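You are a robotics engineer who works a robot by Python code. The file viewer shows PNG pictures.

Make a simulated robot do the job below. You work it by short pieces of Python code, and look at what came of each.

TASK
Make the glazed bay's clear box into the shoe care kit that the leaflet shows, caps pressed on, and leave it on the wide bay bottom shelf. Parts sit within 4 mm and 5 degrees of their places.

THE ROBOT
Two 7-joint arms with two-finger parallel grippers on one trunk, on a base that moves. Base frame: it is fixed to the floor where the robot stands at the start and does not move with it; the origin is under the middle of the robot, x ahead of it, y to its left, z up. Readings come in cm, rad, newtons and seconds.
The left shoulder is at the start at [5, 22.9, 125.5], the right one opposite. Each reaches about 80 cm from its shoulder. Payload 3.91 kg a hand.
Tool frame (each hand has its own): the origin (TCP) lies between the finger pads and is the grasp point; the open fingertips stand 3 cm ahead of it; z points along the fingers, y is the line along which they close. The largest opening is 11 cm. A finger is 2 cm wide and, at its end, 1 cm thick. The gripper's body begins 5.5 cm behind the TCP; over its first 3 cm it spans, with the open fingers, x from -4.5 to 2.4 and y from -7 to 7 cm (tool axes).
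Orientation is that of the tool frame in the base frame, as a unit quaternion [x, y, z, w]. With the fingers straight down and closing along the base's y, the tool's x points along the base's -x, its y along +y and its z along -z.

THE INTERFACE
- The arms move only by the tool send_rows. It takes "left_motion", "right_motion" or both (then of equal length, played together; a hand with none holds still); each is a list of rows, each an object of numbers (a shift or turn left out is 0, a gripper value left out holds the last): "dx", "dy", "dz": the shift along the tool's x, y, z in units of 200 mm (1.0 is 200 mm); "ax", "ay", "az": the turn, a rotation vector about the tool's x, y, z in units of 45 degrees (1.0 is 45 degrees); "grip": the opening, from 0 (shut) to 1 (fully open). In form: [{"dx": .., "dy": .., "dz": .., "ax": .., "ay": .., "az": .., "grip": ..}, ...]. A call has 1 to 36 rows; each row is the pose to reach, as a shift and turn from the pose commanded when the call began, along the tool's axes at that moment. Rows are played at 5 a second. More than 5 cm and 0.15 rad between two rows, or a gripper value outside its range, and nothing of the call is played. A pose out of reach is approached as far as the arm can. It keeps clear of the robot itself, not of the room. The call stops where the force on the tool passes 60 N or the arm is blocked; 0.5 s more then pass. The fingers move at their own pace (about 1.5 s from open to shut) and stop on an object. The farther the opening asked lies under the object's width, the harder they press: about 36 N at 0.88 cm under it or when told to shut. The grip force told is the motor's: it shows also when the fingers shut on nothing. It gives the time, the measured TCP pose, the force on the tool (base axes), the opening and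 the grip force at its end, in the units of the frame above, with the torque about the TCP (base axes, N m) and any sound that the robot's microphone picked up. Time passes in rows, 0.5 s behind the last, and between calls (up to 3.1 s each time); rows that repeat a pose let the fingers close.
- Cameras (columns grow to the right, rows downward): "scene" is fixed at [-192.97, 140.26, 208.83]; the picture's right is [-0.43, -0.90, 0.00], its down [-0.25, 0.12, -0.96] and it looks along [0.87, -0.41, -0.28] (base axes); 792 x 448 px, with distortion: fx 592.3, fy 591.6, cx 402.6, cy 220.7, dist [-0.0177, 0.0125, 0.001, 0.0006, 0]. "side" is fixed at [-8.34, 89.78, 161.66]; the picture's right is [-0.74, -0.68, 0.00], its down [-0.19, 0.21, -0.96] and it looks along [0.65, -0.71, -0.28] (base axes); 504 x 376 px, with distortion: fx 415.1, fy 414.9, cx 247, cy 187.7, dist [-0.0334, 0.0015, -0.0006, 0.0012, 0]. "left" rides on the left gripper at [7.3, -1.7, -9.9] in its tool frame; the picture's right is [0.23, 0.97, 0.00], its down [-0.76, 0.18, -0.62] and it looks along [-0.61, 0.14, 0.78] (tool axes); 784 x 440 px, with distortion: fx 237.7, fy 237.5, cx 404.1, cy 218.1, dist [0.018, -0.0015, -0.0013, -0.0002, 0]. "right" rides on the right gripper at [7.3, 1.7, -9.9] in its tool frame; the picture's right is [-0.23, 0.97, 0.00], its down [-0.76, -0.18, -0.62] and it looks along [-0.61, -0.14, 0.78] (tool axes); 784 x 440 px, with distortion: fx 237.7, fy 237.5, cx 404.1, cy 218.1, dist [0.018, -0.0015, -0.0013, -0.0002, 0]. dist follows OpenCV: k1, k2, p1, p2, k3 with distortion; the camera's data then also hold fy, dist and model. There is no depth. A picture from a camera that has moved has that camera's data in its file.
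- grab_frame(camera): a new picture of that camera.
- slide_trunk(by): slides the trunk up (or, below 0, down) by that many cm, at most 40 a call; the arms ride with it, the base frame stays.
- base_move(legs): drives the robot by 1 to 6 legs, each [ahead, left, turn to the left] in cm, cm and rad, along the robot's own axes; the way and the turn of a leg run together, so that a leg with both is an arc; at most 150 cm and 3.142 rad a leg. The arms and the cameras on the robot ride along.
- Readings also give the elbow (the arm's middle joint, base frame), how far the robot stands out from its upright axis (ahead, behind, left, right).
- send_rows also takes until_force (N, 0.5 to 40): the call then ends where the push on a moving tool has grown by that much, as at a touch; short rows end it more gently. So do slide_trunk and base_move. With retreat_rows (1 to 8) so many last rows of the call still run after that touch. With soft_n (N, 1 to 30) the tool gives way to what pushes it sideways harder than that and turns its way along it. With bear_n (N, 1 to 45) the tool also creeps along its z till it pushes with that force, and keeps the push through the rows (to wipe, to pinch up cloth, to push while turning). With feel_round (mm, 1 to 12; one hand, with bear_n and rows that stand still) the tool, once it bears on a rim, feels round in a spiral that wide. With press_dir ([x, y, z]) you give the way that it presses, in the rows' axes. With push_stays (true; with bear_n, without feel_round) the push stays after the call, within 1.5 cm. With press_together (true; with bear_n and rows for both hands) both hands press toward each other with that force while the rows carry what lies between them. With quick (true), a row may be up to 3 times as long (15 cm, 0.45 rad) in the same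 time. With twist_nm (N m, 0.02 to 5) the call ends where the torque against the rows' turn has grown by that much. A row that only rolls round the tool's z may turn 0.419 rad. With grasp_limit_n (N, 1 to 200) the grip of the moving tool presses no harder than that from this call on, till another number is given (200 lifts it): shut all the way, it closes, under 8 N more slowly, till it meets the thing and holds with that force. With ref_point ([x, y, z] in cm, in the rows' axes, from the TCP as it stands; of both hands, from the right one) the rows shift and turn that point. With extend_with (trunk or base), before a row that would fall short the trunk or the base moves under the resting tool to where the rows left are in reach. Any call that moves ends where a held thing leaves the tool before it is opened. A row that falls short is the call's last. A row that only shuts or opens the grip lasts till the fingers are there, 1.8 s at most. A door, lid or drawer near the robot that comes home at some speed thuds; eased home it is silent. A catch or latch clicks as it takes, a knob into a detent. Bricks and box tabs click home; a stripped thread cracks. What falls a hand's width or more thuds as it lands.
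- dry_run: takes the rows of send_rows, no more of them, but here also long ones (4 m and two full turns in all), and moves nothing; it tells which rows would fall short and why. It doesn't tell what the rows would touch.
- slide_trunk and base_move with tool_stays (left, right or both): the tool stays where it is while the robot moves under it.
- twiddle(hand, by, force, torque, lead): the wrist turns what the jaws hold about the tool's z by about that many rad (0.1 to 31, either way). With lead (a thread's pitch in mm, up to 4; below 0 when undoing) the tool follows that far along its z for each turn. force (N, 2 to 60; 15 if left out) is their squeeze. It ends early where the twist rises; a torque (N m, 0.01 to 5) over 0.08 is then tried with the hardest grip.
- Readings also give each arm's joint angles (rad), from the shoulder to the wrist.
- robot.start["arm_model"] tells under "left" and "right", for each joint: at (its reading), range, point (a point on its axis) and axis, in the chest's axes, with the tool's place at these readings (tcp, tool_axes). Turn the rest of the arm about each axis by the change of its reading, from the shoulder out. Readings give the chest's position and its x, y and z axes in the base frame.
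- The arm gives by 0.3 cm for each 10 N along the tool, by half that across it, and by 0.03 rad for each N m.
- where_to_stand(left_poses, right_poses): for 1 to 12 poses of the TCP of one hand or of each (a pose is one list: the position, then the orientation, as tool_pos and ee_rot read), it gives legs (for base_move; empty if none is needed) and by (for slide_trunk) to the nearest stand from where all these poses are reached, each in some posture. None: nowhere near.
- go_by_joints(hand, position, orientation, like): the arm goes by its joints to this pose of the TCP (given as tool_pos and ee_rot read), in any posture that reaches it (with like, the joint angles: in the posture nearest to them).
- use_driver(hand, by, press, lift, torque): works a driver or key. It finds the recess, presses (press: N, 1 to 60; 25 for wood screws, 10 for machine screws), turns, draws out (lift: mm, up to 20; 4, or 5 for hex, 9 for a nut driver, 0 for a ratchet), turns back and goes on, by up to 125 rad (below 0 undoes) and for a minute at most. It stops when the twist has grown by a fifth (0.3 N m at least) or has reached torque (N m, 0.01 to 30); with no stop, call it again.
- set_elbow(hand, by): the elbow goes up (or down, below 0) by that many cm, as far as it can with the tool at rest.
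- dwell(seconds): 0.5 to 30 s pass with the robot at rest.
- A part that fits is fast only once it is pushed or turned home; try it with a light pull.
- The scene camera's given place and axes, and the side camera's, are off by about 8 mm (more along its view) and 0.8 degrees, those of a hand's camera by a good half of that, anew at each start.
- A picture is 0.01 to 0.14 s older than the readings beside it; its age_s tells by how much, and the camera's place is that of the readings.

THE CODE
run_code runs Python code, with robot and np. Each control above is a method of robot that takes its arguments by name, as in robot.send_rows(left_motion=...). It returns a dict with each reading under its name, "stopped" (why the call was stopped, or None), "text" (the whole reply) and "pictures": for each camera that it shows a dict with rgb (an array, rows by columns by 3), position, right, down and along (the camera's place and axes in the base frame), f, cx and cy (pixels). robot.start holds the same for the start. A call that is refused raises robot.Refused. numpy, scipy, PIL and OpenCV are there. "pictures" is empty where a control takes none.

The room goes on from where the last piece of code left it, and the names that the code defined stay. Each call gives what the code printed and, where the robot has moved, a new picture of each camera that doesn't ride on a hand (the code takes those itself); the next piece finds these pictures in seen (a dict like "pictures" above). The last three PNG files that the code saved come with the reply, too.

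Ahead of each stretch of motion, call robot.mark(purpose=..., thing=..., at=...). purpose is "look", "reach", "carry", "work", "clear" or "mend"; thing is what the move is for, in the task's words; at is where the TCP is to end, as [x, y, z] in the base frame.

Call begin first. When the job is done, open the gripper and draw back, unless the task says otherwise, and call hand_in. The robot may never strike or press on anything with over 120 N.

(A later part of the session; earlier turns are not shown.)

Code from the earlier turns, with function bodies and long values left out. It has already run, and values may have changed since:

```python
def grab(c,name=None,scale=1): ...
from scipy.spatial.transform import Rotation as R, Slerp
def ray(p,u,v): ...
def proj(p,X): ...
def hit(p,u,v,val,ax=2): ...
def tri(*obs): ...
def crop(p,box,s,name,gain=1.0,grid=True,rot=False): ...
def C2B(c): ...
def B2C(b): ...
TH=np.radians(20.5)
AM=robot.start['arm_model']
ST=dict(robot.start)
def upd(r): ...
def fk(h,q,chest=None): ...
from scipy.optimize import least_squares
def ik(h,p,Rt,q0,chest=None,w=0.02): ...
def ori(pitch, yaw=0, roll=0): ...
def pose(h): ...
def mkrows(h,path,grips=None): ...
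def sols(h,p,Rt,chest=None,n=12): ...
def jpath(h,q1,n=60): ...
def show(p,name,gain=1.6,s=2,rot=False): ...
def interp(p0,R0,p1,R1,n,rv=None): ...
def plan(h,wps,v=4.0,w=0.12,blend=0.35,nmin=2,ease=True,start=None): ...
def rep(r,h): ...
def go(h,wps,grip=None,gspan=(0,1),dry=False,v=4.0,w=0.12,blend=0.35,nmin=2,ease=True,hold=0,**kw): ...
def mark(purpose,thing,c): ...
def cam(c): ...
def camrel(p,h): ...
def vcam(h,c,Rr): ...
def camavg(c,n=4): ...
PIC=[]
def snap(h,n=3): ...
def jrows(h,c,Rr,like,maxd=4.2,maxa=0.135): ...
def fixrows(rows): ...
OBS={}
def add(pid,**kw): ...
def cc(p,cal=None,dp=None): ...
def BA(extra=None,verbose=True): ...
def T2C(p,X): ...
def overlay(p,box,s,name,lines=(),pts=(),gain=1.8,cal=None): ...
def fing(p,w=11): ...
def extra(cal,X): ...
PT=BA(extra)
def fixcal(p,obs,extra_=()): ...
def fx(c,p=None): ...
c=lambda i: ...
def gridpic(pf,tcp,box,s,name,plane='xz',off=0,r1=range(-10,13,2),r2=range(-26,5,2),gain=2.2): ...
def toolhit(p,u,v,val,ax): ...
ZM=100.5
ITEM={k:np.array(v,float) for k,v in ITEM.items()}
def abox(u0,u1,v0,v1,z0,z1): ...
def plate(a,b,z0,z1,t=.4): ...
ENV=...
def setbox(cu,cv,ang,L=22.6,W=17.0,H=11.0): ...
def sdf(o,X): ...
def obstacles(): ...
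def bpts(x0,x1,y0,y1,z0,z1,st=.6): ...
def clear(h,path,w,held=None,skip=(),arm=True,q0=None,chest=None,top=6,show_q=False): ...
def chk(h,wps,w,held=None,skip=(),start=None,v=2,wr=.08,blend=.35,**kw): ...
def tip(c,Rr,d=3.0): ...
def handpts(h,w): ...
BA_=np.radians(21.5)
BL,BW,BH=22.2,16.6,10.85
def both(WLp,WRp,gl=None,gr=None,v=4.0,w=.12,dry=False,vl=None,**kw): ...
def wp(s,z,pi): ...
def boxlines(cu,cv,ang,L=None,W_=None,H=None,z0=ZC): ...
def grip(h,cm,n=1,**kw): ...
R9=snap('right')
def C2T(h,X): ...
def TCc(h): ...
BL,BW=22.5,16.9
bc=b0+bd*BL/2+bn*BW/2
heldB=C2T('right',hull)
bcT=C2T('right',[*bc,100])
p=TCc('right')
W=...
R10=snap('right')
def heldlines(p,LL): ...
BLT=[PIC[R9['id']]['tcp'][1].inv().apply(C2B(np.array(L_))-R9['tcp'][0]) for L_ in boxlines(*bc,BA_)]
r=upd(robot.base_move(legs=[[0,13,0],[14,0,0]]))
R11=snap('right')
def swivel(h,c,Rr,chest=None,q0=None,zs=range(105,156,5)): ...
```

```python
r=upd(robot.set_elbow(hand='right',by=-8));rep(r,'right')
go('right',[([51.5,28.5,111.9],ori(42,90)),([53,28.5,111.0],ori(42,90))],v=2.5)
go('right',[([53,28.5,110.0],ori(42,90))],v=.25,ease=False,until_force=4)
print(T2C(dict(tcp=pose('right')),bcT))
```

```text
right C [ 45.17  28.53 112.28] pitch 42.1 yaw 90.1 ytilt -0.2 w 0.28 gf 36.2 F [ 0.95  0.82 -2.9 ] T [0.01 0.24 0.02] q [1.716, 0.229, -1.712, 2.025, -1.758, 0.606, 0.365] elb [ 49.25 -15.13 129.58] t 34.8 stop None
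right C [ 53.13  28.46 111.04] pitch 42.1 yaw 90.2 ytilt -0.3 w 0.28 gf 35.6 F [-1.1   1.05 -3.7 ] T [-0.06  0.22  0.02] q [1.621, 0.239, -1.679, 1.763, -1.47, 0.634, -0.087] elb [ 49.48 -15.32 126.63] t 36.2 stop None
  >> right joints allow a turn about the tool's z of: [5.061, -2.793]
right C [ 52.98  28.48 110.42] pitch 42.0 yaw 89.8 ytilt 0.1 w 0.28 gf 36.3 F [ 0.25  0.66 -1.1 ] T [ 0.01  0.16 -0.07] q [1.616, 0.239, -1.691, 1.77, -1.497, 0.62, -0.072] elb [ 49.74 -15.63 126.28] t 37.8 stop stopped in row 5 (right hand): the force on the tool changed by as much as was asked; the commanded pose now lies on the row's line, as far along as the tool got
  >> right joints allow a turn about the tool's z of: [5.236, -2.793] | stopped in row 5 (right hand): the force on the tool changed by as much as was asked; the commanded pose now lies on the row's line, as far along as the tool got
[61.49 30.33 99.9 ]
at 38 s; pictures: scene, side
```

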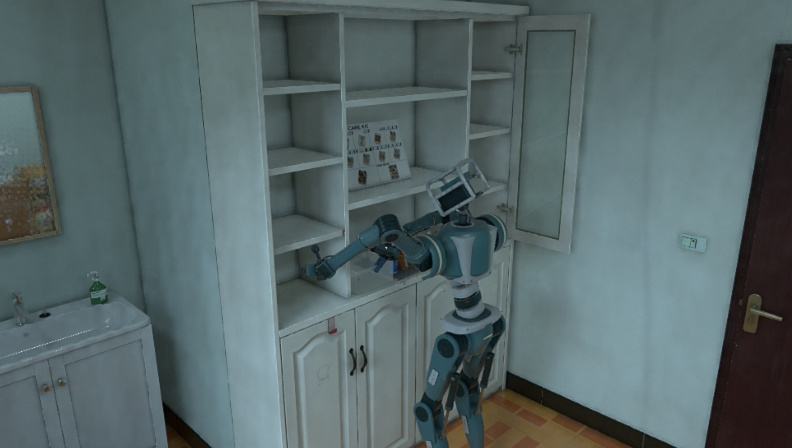

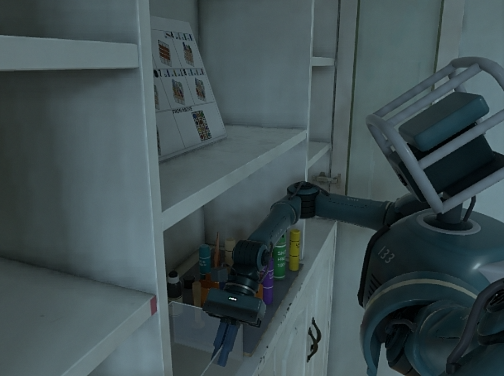

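```python
BOX=np.array([61.5,30.33,np.pi/2]);setbox(*BOX,BL,BW,BH)
def vpic(h,c_,Rr):
    p=dict(PIC[7] if h=='left' else PIC[8]);d=vcam(h,c_,Rr)
    for k in('position','right','down','along'): p[k]=d[k]
    p['tcp']=(C2B(c_),Rr);return p
OBSL=([43.5,44,117],ori(24,-45))
overlay(vpic('left',*OBSL),(0,0,784,440),1.6,'a',boxlines(*BOX)+[([[58.8,19.6,111.5],[58.8,41.1,111.5],[58.8,41.1,118.7],[58.8,19.6,118.7],[58.8,19.6,111.5]],(0,255,0)),([[53.6,44.5,100],[53.6,44.5,130]],(255,255,0))])
def plan(h,wps,v=4.0,w=0.12,blend=0.35,nmin=2,ease=True,start=None,ref=None,_p=plan.__dict__.get('orig',plan)):
    if ref is None: return _p(h,wps,v,w,blend,nmin,ease,start)
    p0,R0=start if start else pose(h)
    path,ts,T=_p(h,wps,v,w,blend,nmin,ease,(p0+R0.apply(ref),R0))
    return [(p-Rr.apply(ref),Rr) for p,Rr in path],ts,T
plan.orig=plan.__defaults__[-1]
def tilt(ang,axis_deg):
    # rotation about a level axis at axis_deg (cabinet frame)
    a=TH+np.radians(axis_deg);return R.from_rotvec(np.radians(ang)*np.array([np.cos(a),np.sin(a),0]))
RA=ori(90,90)
p=TCc('right')
WR=[(p+[0,-1.5,6.5],ori(42,90)),([52,14,123],ori(50,80)),([52,-10,123],tilt(-35,90)*ori(80,90)),(tip([65.85,-20,117.5],tilt(-38,90)*RA),tilt(-38,90)*RA),(tip([65.85,-20,110.5],RA),RA)]
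chk('right',WR,2.2,top=8)
both([([44,57,118],ori(22,-35)),OBSL],WR,dry=True)
chk('left',[([44,57,118],ori(22,-35)),OBSL],11)
```

```text
clear: wrist-shelf 0.2@32, finger-box0 0.7@0, forearm-shelf 0.8@33, cam-shelf 0.9@12, finger-white 1.3@38, forearm-rwall 1.4@40, finger-white_n 1.6@38, finger-green 1.9@27 | ik 0.00 [ 1.86  0.9  -1.78  1.44 -1.4   1.61 -1.05]
23 every row is in reach
  clear: finger-lwall 3.2@13, finger-box3 7.4@13, finger-box0 7.4@13, finger-lshelf 7.7@0, rail-lshelf 7.7@0, cam-lshelf 7.9@0 | ik 0.00 [ 0.43  2.45 -1.06  2.47  0.73  0.66 -2.4 ]
at 38 s; pictures: scene, side, a.png
```

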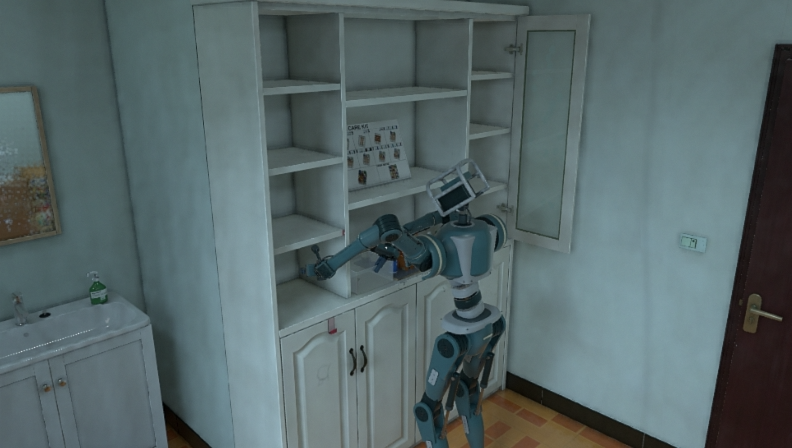

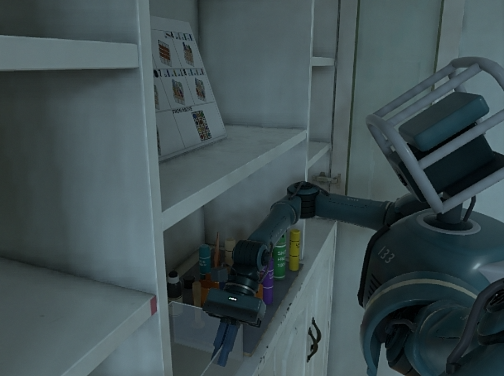

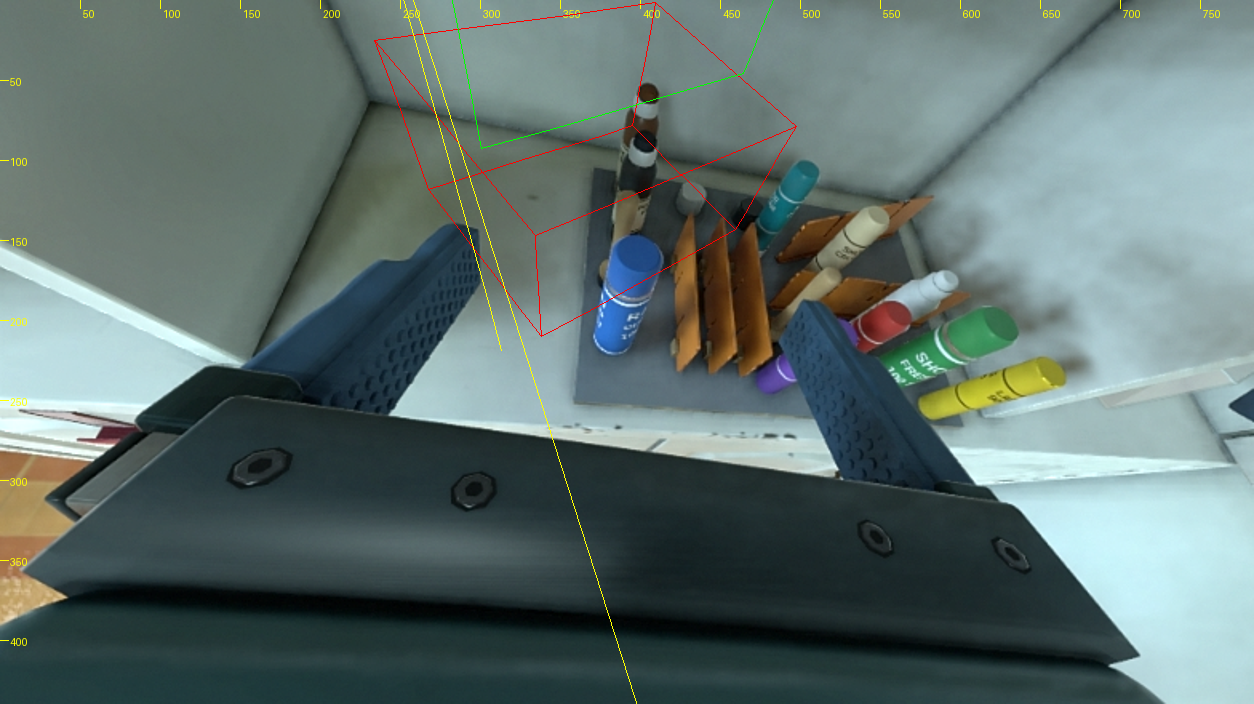

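```python
OBSL=([43.3,40.5,116],ori(15,-50));WL=[([43,57,118],ori(18,-35)),OBSL]
overlay(vpic('left',*OBSL),(0,0,784,440),1.6,'a',boxlines(*BOX)+[([[58.8,19.6,111.5],[58.8,41.1,111.5],[58.8,41.1,118.7],[58.8,19.6,118.7],[58.8,19.6,111.5]],(0,255,0)),([[53.6,44.5,100],[53.6,44.5,130]],(255,255,0))])
def tw(c_,th,R0=None,ax=90,d=3.0):
    Rr=tilt(-th,ax)*(R0 if R0 is not None else RA);return (tip(c_,Rr,d),Rr)
WR=[(p+[0,-1.5,6.0],ori(42,90)),([48,16,120],tilt(-12,90)*ori(48,90)),([49,-8,121.5],tilt(-40,90)*ori(78,90)),tw([64.5,-20,117],44)]
q=chk('right',WR,2.2,top=8)
chk('right',[tw([65.85,-20,112.5],26),tw([65.85,-20,109.3],0),tw([65.85,-20,105.6],0)],2.0,start=WR[-1],q0=q,top=8,v=1,wr=.05)
swivel('right',*tw([65.85,-20,109.3],0),q0=q)
both(WL,WR,dry=True,vl=1.6)
chk('left',WL,11)
```

```text
clear: finger-green 0.5@28, finger-box0 0.7@0, ctrl-box0 1.8@0, finger-white_n 1.9@30, ctrl-box1 2.0@0, ctrl-blue 2.3@0, rail-box0 2.4@0, rail-blue 3.6@0 | ik 1.02 [ 1.56  1.35 -1.29  2.14 -1.98  1.26 -0.74]
  clear: rail-white_n 0.1@20, finger-A 0.8@17, finger-white 0.9@20, forearm-rwall 1.1@20, finger-white_n 1.4@18, rail-green 1.9@18, rail-white 2.3@20, finger-green 2.6@3 | ik 0.00 [ 1.52  0.92 -1.42  1.46 -1.62  1.68 -1.04]
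   [ 40.5  -31.55 120.  ] [ 1.27  0.82 -0.9   1.45 -1.85  1.98 -1.07] 1.7 rwall
   [ 39.53 -33.1  125.  ] [ 1.53  0.91 -1.32  1.45 -1.63  1.79 -1.04] 1.2 rwall
   [ 38.88 -33.22 130.  ] [ 1.82  0.91 -1.75  1.45 -1.42  1.6  -1.05] 1.3 rwall
   [ 38.52 -31.96 135.  ] [ 2.08  0.84 -2.16  1.45 -1.22  1.42 -1.1 ] 1.5 shelf
   [ 38.52 -29.09 139.91] [ 2.28  0.7  -2.54  1.45 -0.97  1.24 -1.19] -0.7 shelf
19 right hand would fall short: row 10, 11 (row 10: joint 4 at its end (1 is at the shoulder); short by 0.8 cm and 0.035 rad; another posture of the arm reaches the last pose; with extend_with the robot looks for a place from which the rows are in reach)
  clear: finger-lwall 3.3@13, finger-box0 4.8@15, finger-box3 4.8@15, finger-lshelf 7.8@0, rail-lshelf 7.8@0, cam-lshelf 8.1@0 | ik 0.46 [ 0.44  2.27 -1.11  2.48  0.77  0.7  -2.59]
at 38 s; pictures: scene, side, a.png
```

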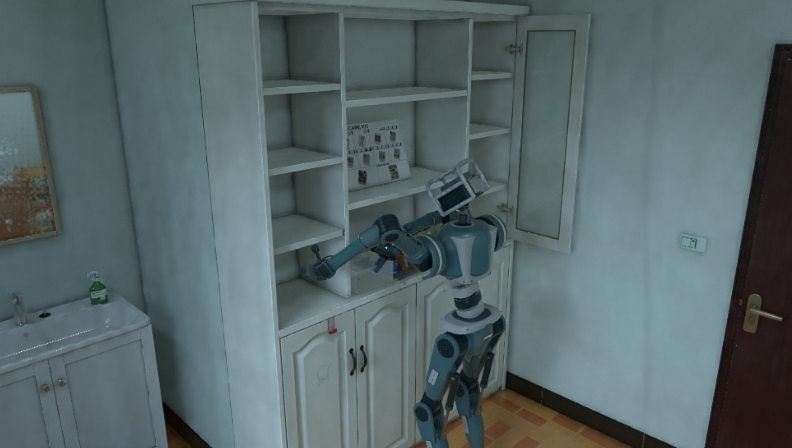

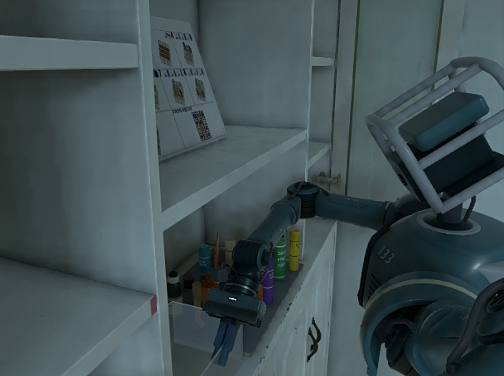

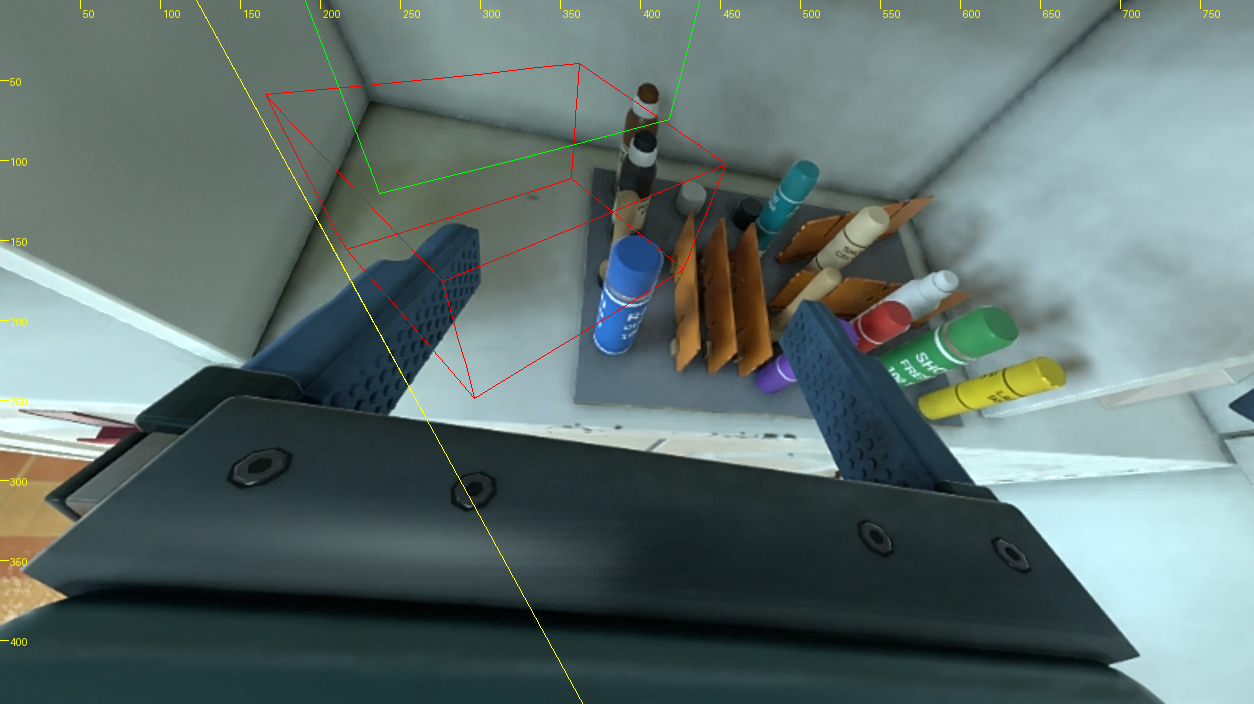

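```python
OBSL=([43.6,41.3,116.3],ori(19,-48));WL=[([43,57,118],ori(19,-35)),OBSL]
WR=[(p+[0,-1.5,6.3],ori(42,90)),([51,15,121],tilt(-15,90)*ori(48,90)),([58,-5,121.5],tilt(-44,90)*ori(78,90)),tw([65,-20.4,118],46)]
q=chk('right',WR,2.2,top=8)
both(WL,WR,dry=True,vl=1.6)
```

```text
clear: finger-box0 0.7@0, ctrl-box0 1.9@0, ctrl-box1 2.0@0, ctrl-blue 2.3@0, rail-box0 2.4@0, finger-white_n 2.7@27, finger-green 3.0@26, rail-blue 3.6@0 | ik 0.00 [ 2.04  1.36 -1.81  2.13 -1.95  1.14 -0.7 ]
19 every row is in reach
at 38 s; pictures: scene, side
```

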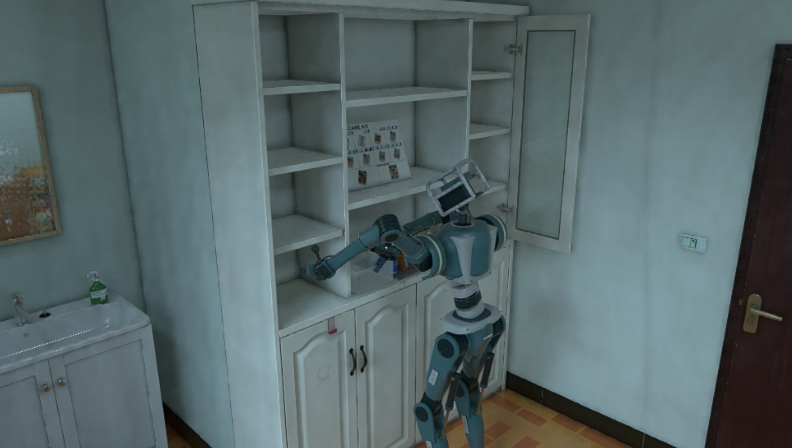

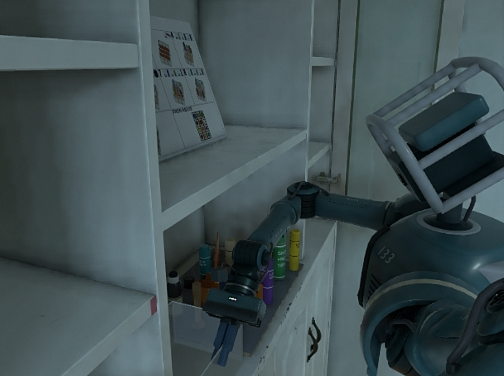

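```python
mark('clear','clear box',WR[0][0])
grip('right',2.2)
R12=snap('right')
mark('reach','first long divider',tip([65.85,-20.3,105.7],RA))
both(WL,WR,vl=1.6,v=3.5)
L13=snap('left');R13=snap('right')
def platelines(a,b,z0,z1): return [[*a[:2],z0],[*b[:2],z0],[*b[:2],z1],[*a[:2],z1],[*a[:2],z0]]
overlay(L13,(140,0,560,280),3.5,'a',boxlines(*BOX),gain=1.8)
overlay(R13,(0,0,784,440),2,'b',[platelines(PT['Atl'],PT['Atr'],ZM,107.8),platelines([72.8,-7.3],PT['Btr'],ZM,107.8)],[v[:3] for v in ITEM.values()],gain=2)
```

```text
right C [ 53.03  28.34 110.49] pitch 42.0 yaw 89.7 ytilt 0.1 w 2.18 gf 0.0 F [-0.46  0.49  0.1 ] T [0.01 0.02 0.01] q [1.614, 0.241, -1.689, 1.768, -1.494, 0.62, -0.079] elb [ 49.46 -15.37 126.5 ] t 38.3 stop None
  >> right joints allow a turn about the tool's z of: [5.236, -2.793]
left C [ 43.58  41.29 116.55] pitch 19.3 yaw -48.0 ytilt 0.1 w 11.0 gf 0.1 F [-0.15  0.16 -0.7 ] T [-0.02 -0.   -0.03] q [0.489, 2.328, -1.096, 2.51, 0.73, 0.614, -2.482] elb [ 10.63  59.68 143.55] t 42.4 stop None
  >> left joints allow a turn about the tool's z of: [2.269, -5.76] | right joints allow a turn about the tool's z of: [3.665, -2.269]
right C [ 62.99 -20.3  119.93] pitch 44.0 yaw 0.3 ytilt 46.0 w 2.18 gf 0.1 F [0.51 0.23 0.1 ] T [-0.01 -0.02 -0.01] q [2.018, 1.36, -1.791, 2.135, -1.958, 1.14, -0.703] elb [ 26.74 -39.95 128.74] t 42.4 stop None
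  >> left joints allow a turn about the tool's z of: [2.269, -5.76] | right joints allow a turn about the tool's z of: [3.665, -2.269]
at 42 s; pictures: scene, side, a.png, b.png
```

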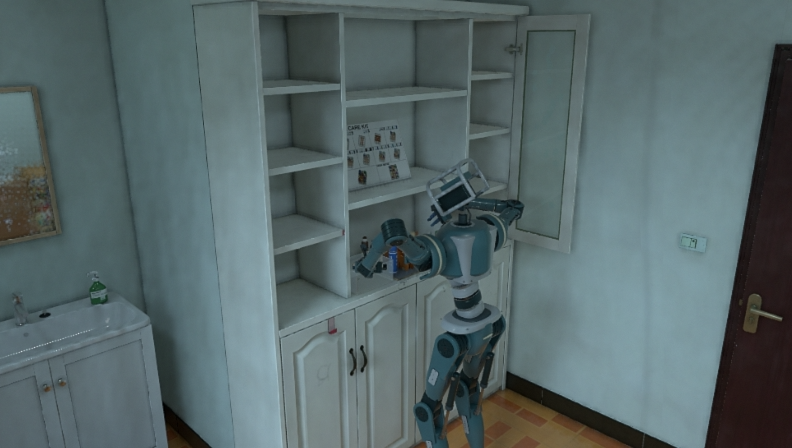

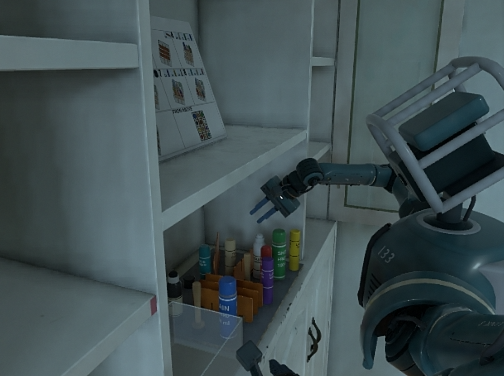

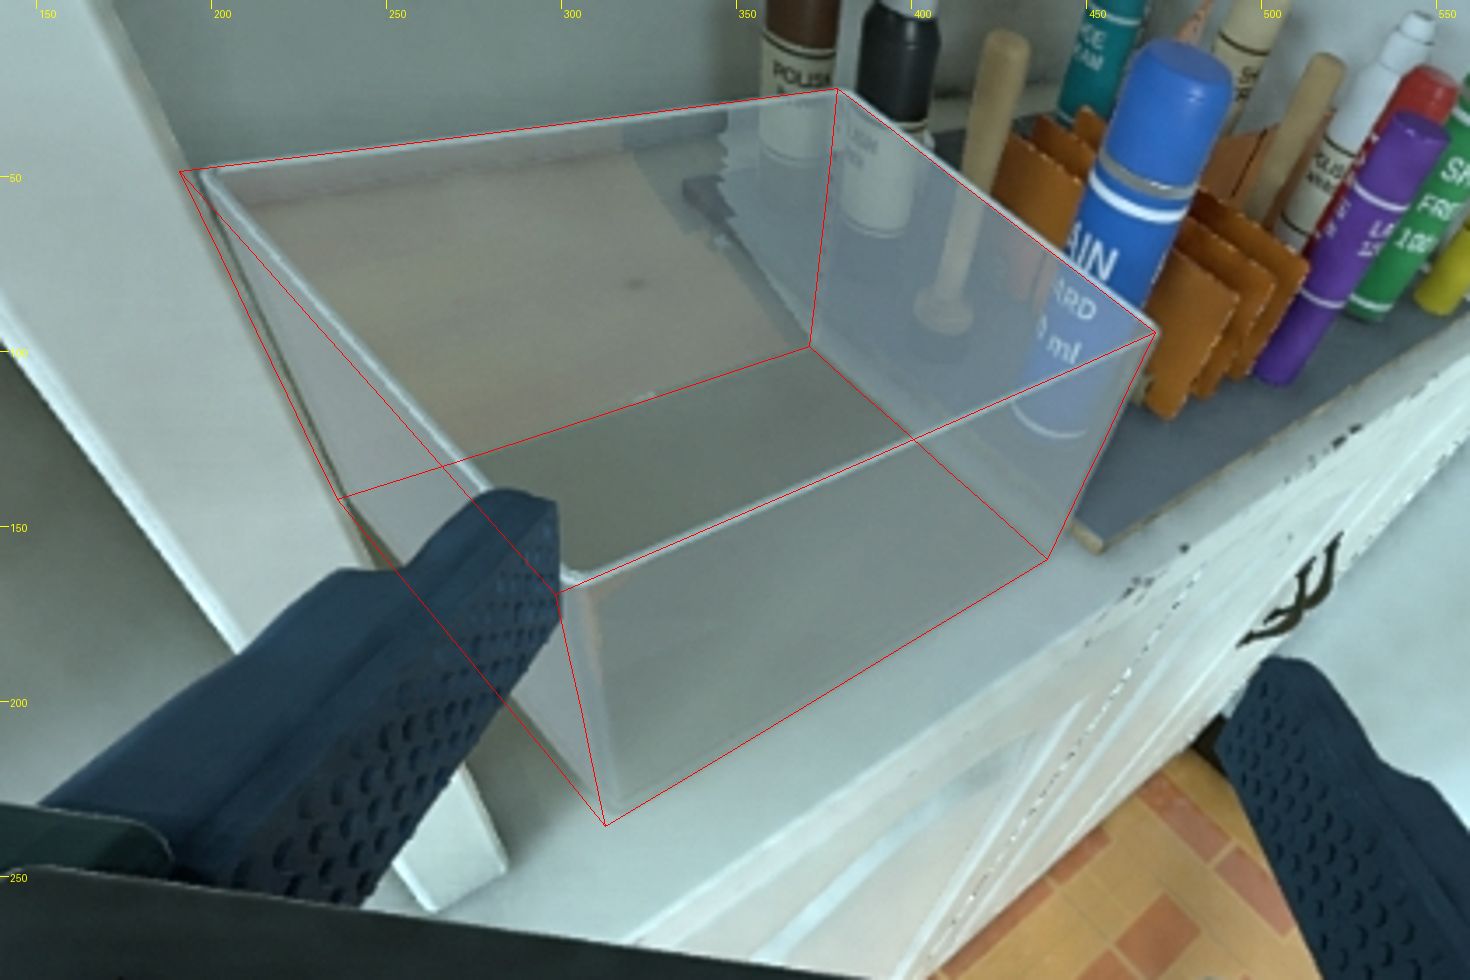

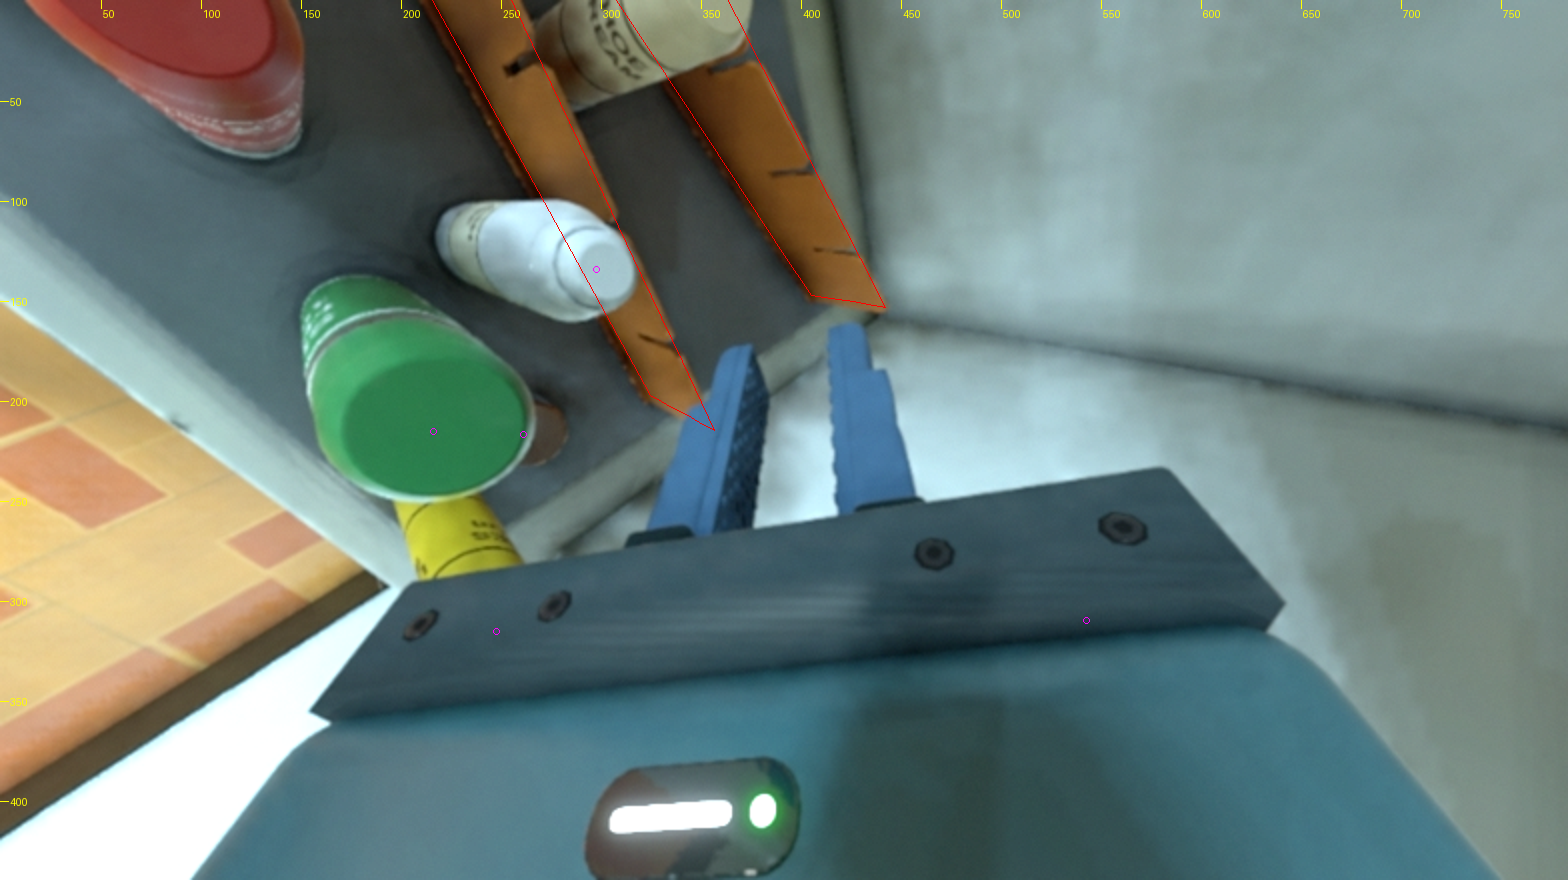

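```python
print([(p_['id'],p_['hand']) for p_ in PIC][9:])
crop(R13,(200,0,460,260),5,'a',2.0)
crop(L13,(360,0,570,175),7,'b',1.8)
crop(L13,(180,30,340,250),6,'c',1.8)
```

```text
[(9, 'right'), (10, 'right'), (11, 'right'), (12, 'right'), (13, 'right'), (14, 'right'), (15, 'right'), (16, 'left'), (17, 'right')]
at 42 s; pictures: a.png, b.png, c.png
```

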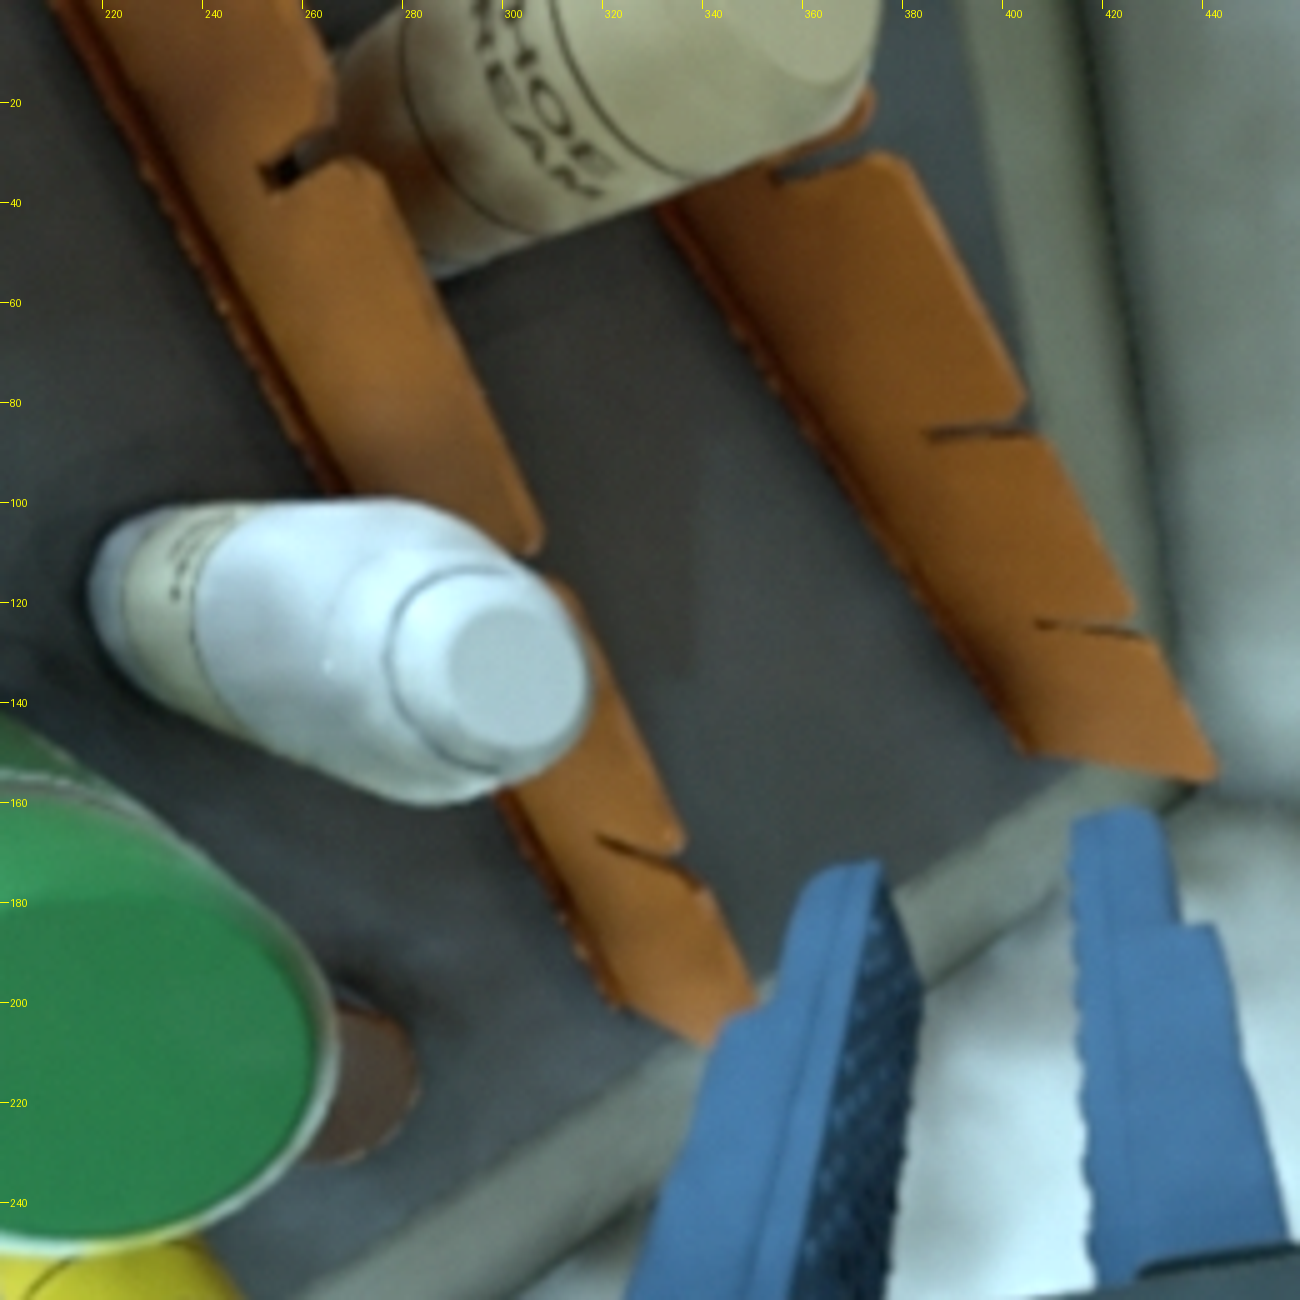

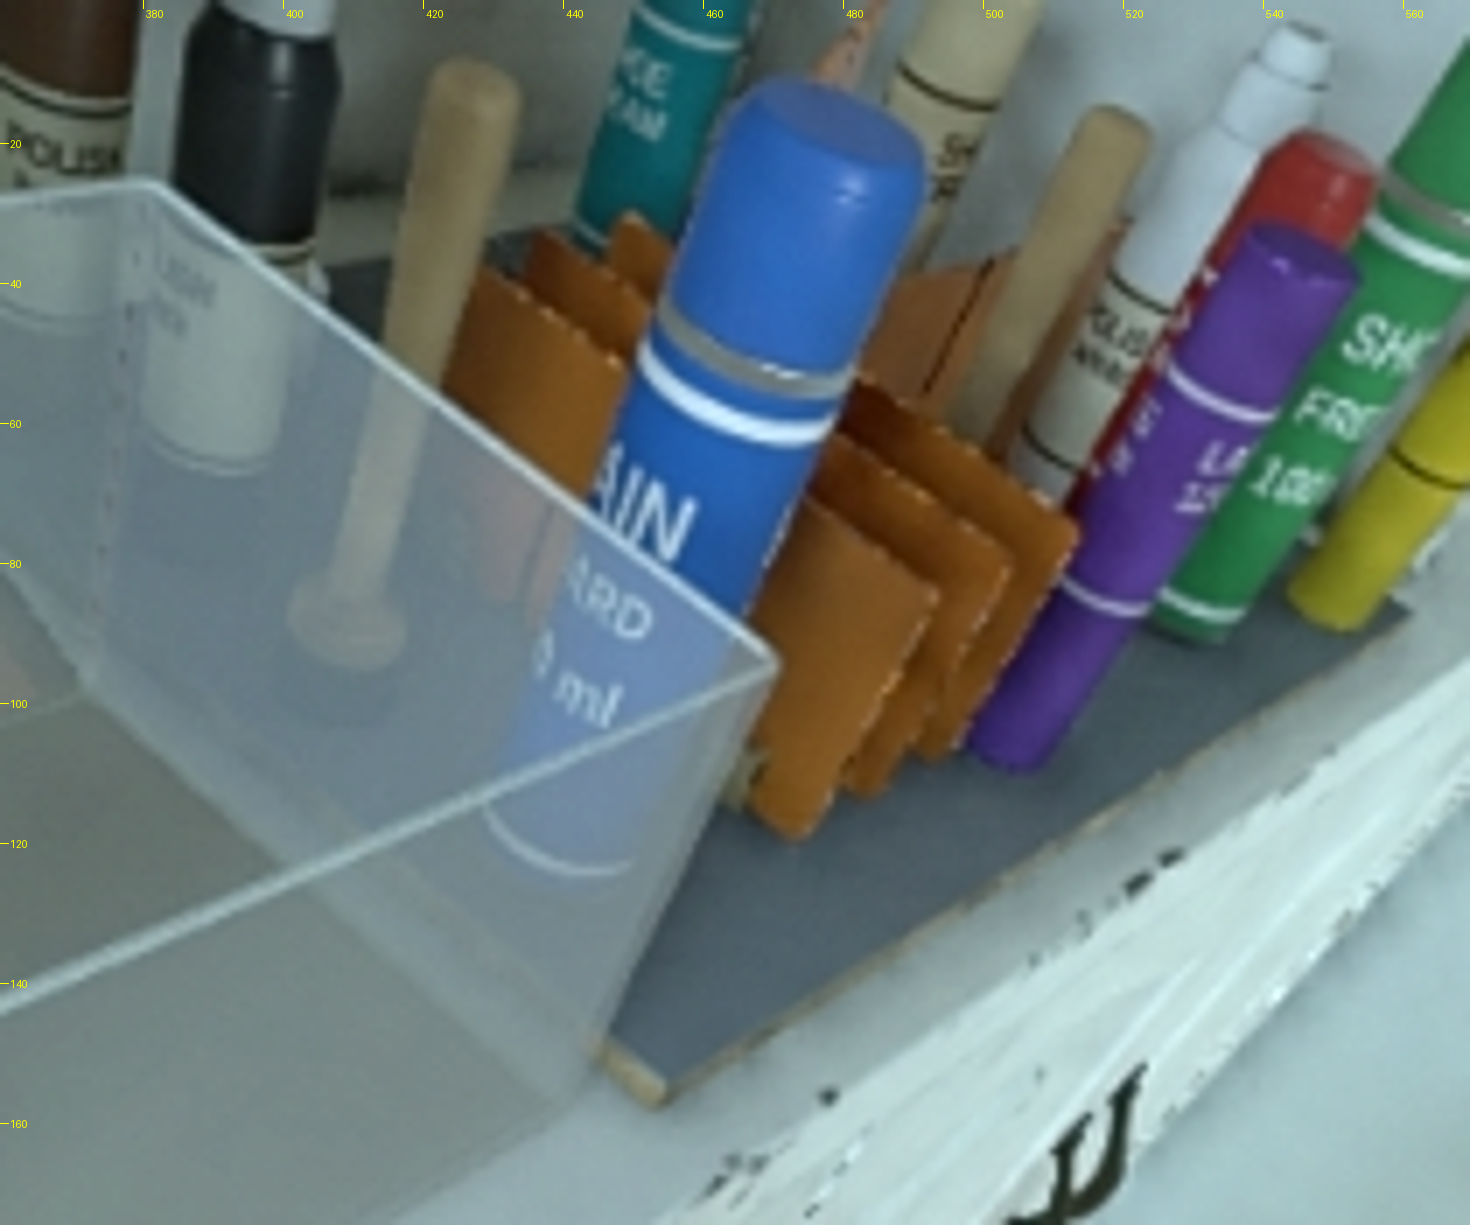

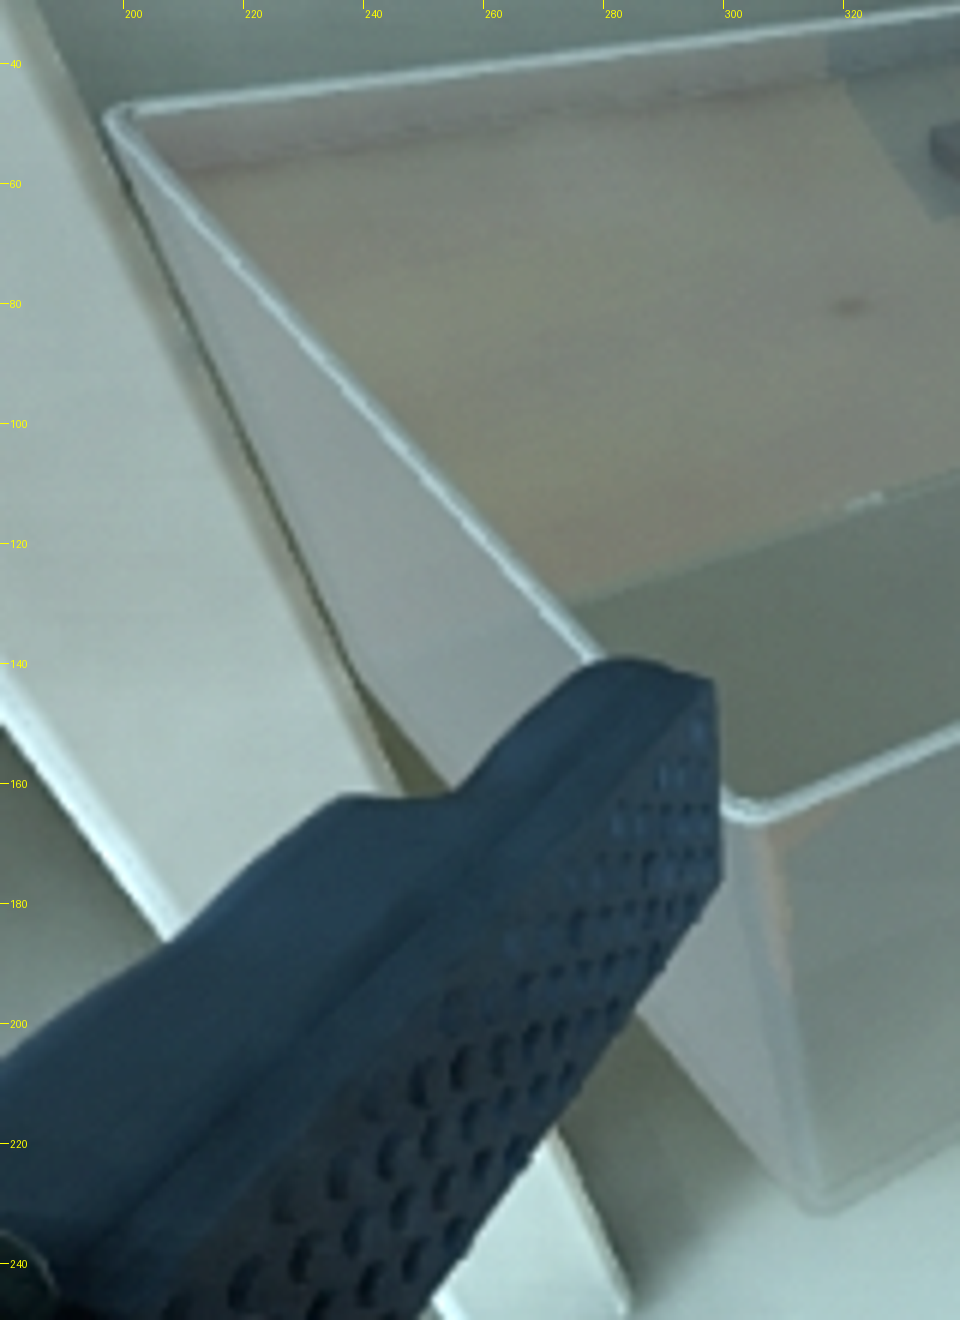

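```python
add(16,blue=(478.8,17.4),brush1=(427.8,11.6),brush2=(519.2,16.9),purple=(545.5,35.5),red=(548.8,21.2),white=(545.2,4.2),c1ft=(493.4,84.6),c2ft=(503.9,79.5),c3ft=(513.6,74.6),c1fb=(473.4,119.6),c2bt=(436.9,32.4),c3bt=(449.2,29.8),matFL=(454.9,154.9),matFR=(561.2,86.9),chip=(477.8,156.1),chA=(526.9,121.8),chB=(522.1,125.6))
add(17,white=(302.5,134.5),green=(217,212),Btr=(442.9,155.1),A1=(268.9,23.5),A3=(338.5,173.1),B1=(377.1,25.5),B2=(406.5,83.1),B3=(428.1,125.1))
add(8,A1=(368.3,153.2),A3=(433.2,140.7),B1=(376.5,111.2),B2=(403.2,97),B3=(429.5,82.5))
del OBS['purple'][1]
PT=BA(extra)
k=cc(L13)
for H in(110.8,111.0,111.2):
    Q=np.array([hit(k,*uv,H) for uv in[(198.2,48.2),(381.2,25.6),(470.2,93.8),(303.7,167)]]);print(H,Q[:,:2].tolist().__repr__()[:0],Q[:,:2].ravel(),Q.mean(0),[round(np.linalg.norm(Q[i]-Q[i-1]),2) for i in range(4)])
print(hit(k,316.2,232.5,100),hit(cc(R13),310.9,112.5,107.75))
```

```text
cal [[-0.9   0.28  1.44 -0.29  0.07 -0.19]
 [-0.22  0.48  0.11  0.57 -0.17  0.18]] sd [[0.04 0.03 0.05 0.07 0.07 0.08]
 [0.04 0.04 0.05 0.09 0.09 0.09]] rms 0.6220677809407358
matFL [ 51.87  16.66 100.64] [0.1, 0.7, 0.8, 0.6, 1.1, 0.3]
matBL [ 83.96  16.92 100.22] [0.3, 0.4]
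blue [ 58.83  13.35 115.68] [0.6, 0.2, 0.9, 0.2, 0.4]
brown [ 80.01  12.38 113.73] [0.2, 0.3, 0.4]
black [ 73.21  12.62 113.72] [0.4, 0.1, 0.8]
capW [ 79.52   4.25 103.34] [0.4, 0.4, 0.3]
teal [ 73.85  -4.05 113.43] [0.4, 0.1]
c1ft [ 55.65   6.08 107.55] [0.9, 0.1, 1.3, 0.6, 0.5]
c1bt [ 71.8    6.16 107.47] [0.5, 0.5, 0.4, 0.7]
c1fb [ 55.85   6.13 100.92] [0.9, 0.4, 0.7, 0.3]
c2ft [ 55.7    2.48 107.5 ] [0.6, 0.5, 0.8, 0.4, 0.7]
c2bt [ 71.8    2.52 107.42] [0.1, 0.4, 0.3, 0.2]
c2fb [ 55.81   2.53 101.12] [0.6, 0.8, 0.4]
c3ft [ 55.71  -1.09 107.49] [1.1, 0.9, 1.1, 0.6, 1.2]
c3bt [ 71.82  -1.1  107.45] [0.3, 0.4, 0.4, 0.4]
c3fb [ 55.88  -1.05 101.08] [0.4, 0.5, 0.4]
brush1 [ 66.28  13.83 113.36] [0.8, 0.3, 0.2, 1.1, 0.4]
beige [ 69.11 -10.83 113.65] [0.3, 0.4]
white [ 62.4  -16.4  113.93] [0.8, 1.6, 1.9, 0.8, 0.8]
red [ 58.01  -9.92 113.66] [0.7, 0.5, 0.5, 0.7, 1.0]
green [ 56.79 -17.41 115.73] [0.2, 0.9, 2.1, 1.1]
yellow [ 54.16 -24.82 113.32] [0.5, 0.6, 0.4]
brush2 [ 61.29  -4.46 113.41] [0.7, 0.2, 0.3, 0.4]
Btr [ 81.06 -27.43 107.76] [0.3, 0.6, 1.4]
Atr [ 65.98 -27.25 107.81] [0.3, 0.4]
Atl [ 65.8   -5.65 107.77] [0.3, 0.1]
matFR [ 52.13 -28.98 100.6 ] [0.9, 0.3, 1.3, 0.2, 0.2]
chip [49.76 12.12 99.79] [0.2, 0.4, 0.7, 0.1, 0.5, 0.5]
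chA [49.9  -6.7  99.82] [0.3, 0.4, 0.6, 0.5, 0.4]
chB [49.79 -4.36 99.83] [0.5, 0.1, 0.8, 0.6, 0.3]
purple [ 55.62  -4.28 113.18] [0.1, 0.4, 0.3]
A1 [ 65.88 -10.97 107.83] [0.7, 0.2]
A3 [ 65.79 -21.95 108.19] [0.6, 0.2]
B1 [ 74.77 -12.49 107.97] [0.5, 0.2]
B2 [ 76.92 -17.52 107.9 ] [0.4, 0.3]
B3 [ 78.63 -22.5  108.27] [0.5, 0.1]
110.8  [69.92 41.01 69.76 18.79 53.16 18.77 53.09 41.12] [ 61.48  29.92 110.8 ] [np.float64(16.83), np.float64(22.22), np.float64(16.6), np.float64(22.35)]
111.0  [69.52 41.09 69.36 19.18 52.99 19.15 52.93 41.19] [ 61.2   30.15 111.  ] [np.float64(16.6), np.float64(21.92), np.float64(16.38), np.float64(22.04)]
111.2  [69.13 41.17 68.97 19.56 52.82 19.53 52.76 41.27] [ 60.92  30.38 111.2 ] [np.float64(16.37), np.float64(21.61), np.float64(16.15), np.float64(21.74)]
[ 53.14  41.06 100.  ] [ 66.03 -16.61 107.75]
at 42 s; pictures: none, as the robot has not moved
```

```python
for k_ in ITEM:
    if k_ in PT: ITEM[k_][:3]=PT[k_]
BOX=np.array([61.3,30.15,np.pi/2]);BL,BW,BH=22.4,16.85,10.95;setbox(*BOX,BL,BW,BH)
RA=ori(90,90.3)
W=[tw([65.9,-20.3,112.8],27),tw([65.9,-20.3,109.6],3),tw([65.9,-20.3,105.8],0)]
chk('right',W,2.2,v=1,wr=.05,top=8)
go('right',W,v=2.0,w=.1)
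R14=snap('right');L14=snap('left')
overlay(R14,(150,0,650,300),3,'a',[platelines(PT['Atl'],PT['Atr'],ZM,107.8)],gain=2.2)
```

```text
clear: rail-white_n 0.5@20, finger-A 0.9@17, finger-white 1.1@20, forearm-rwall 1.1@20, finger-white_n 1.5@17, rail-green 1.7@17, wrist-shelf 2.5@4, rail-white 2.6@20 | ik 0.00 [ 1.83  0.91 -1.88  1.46 -1.4   1.49 -1.06]
right C [ 66.02 -20.27 108.82] pitch 89.7 yaw -28.5 ytilt 0.2 w 2.18 gf 0.0 F [-0.19  0.92  0.8 ] T [-0.04 -0.03  0.01] q [1.854, 0.906, -1.923, 1.459, -1.388, 1.463, -1.065] elb [ 38.96 -33.26 130.71] t 45.2 stop None
  >> right joints allow a turn about the tool's z of: [4.014, -1.92]
at 45 s; pictures: scene, side, a.png
```

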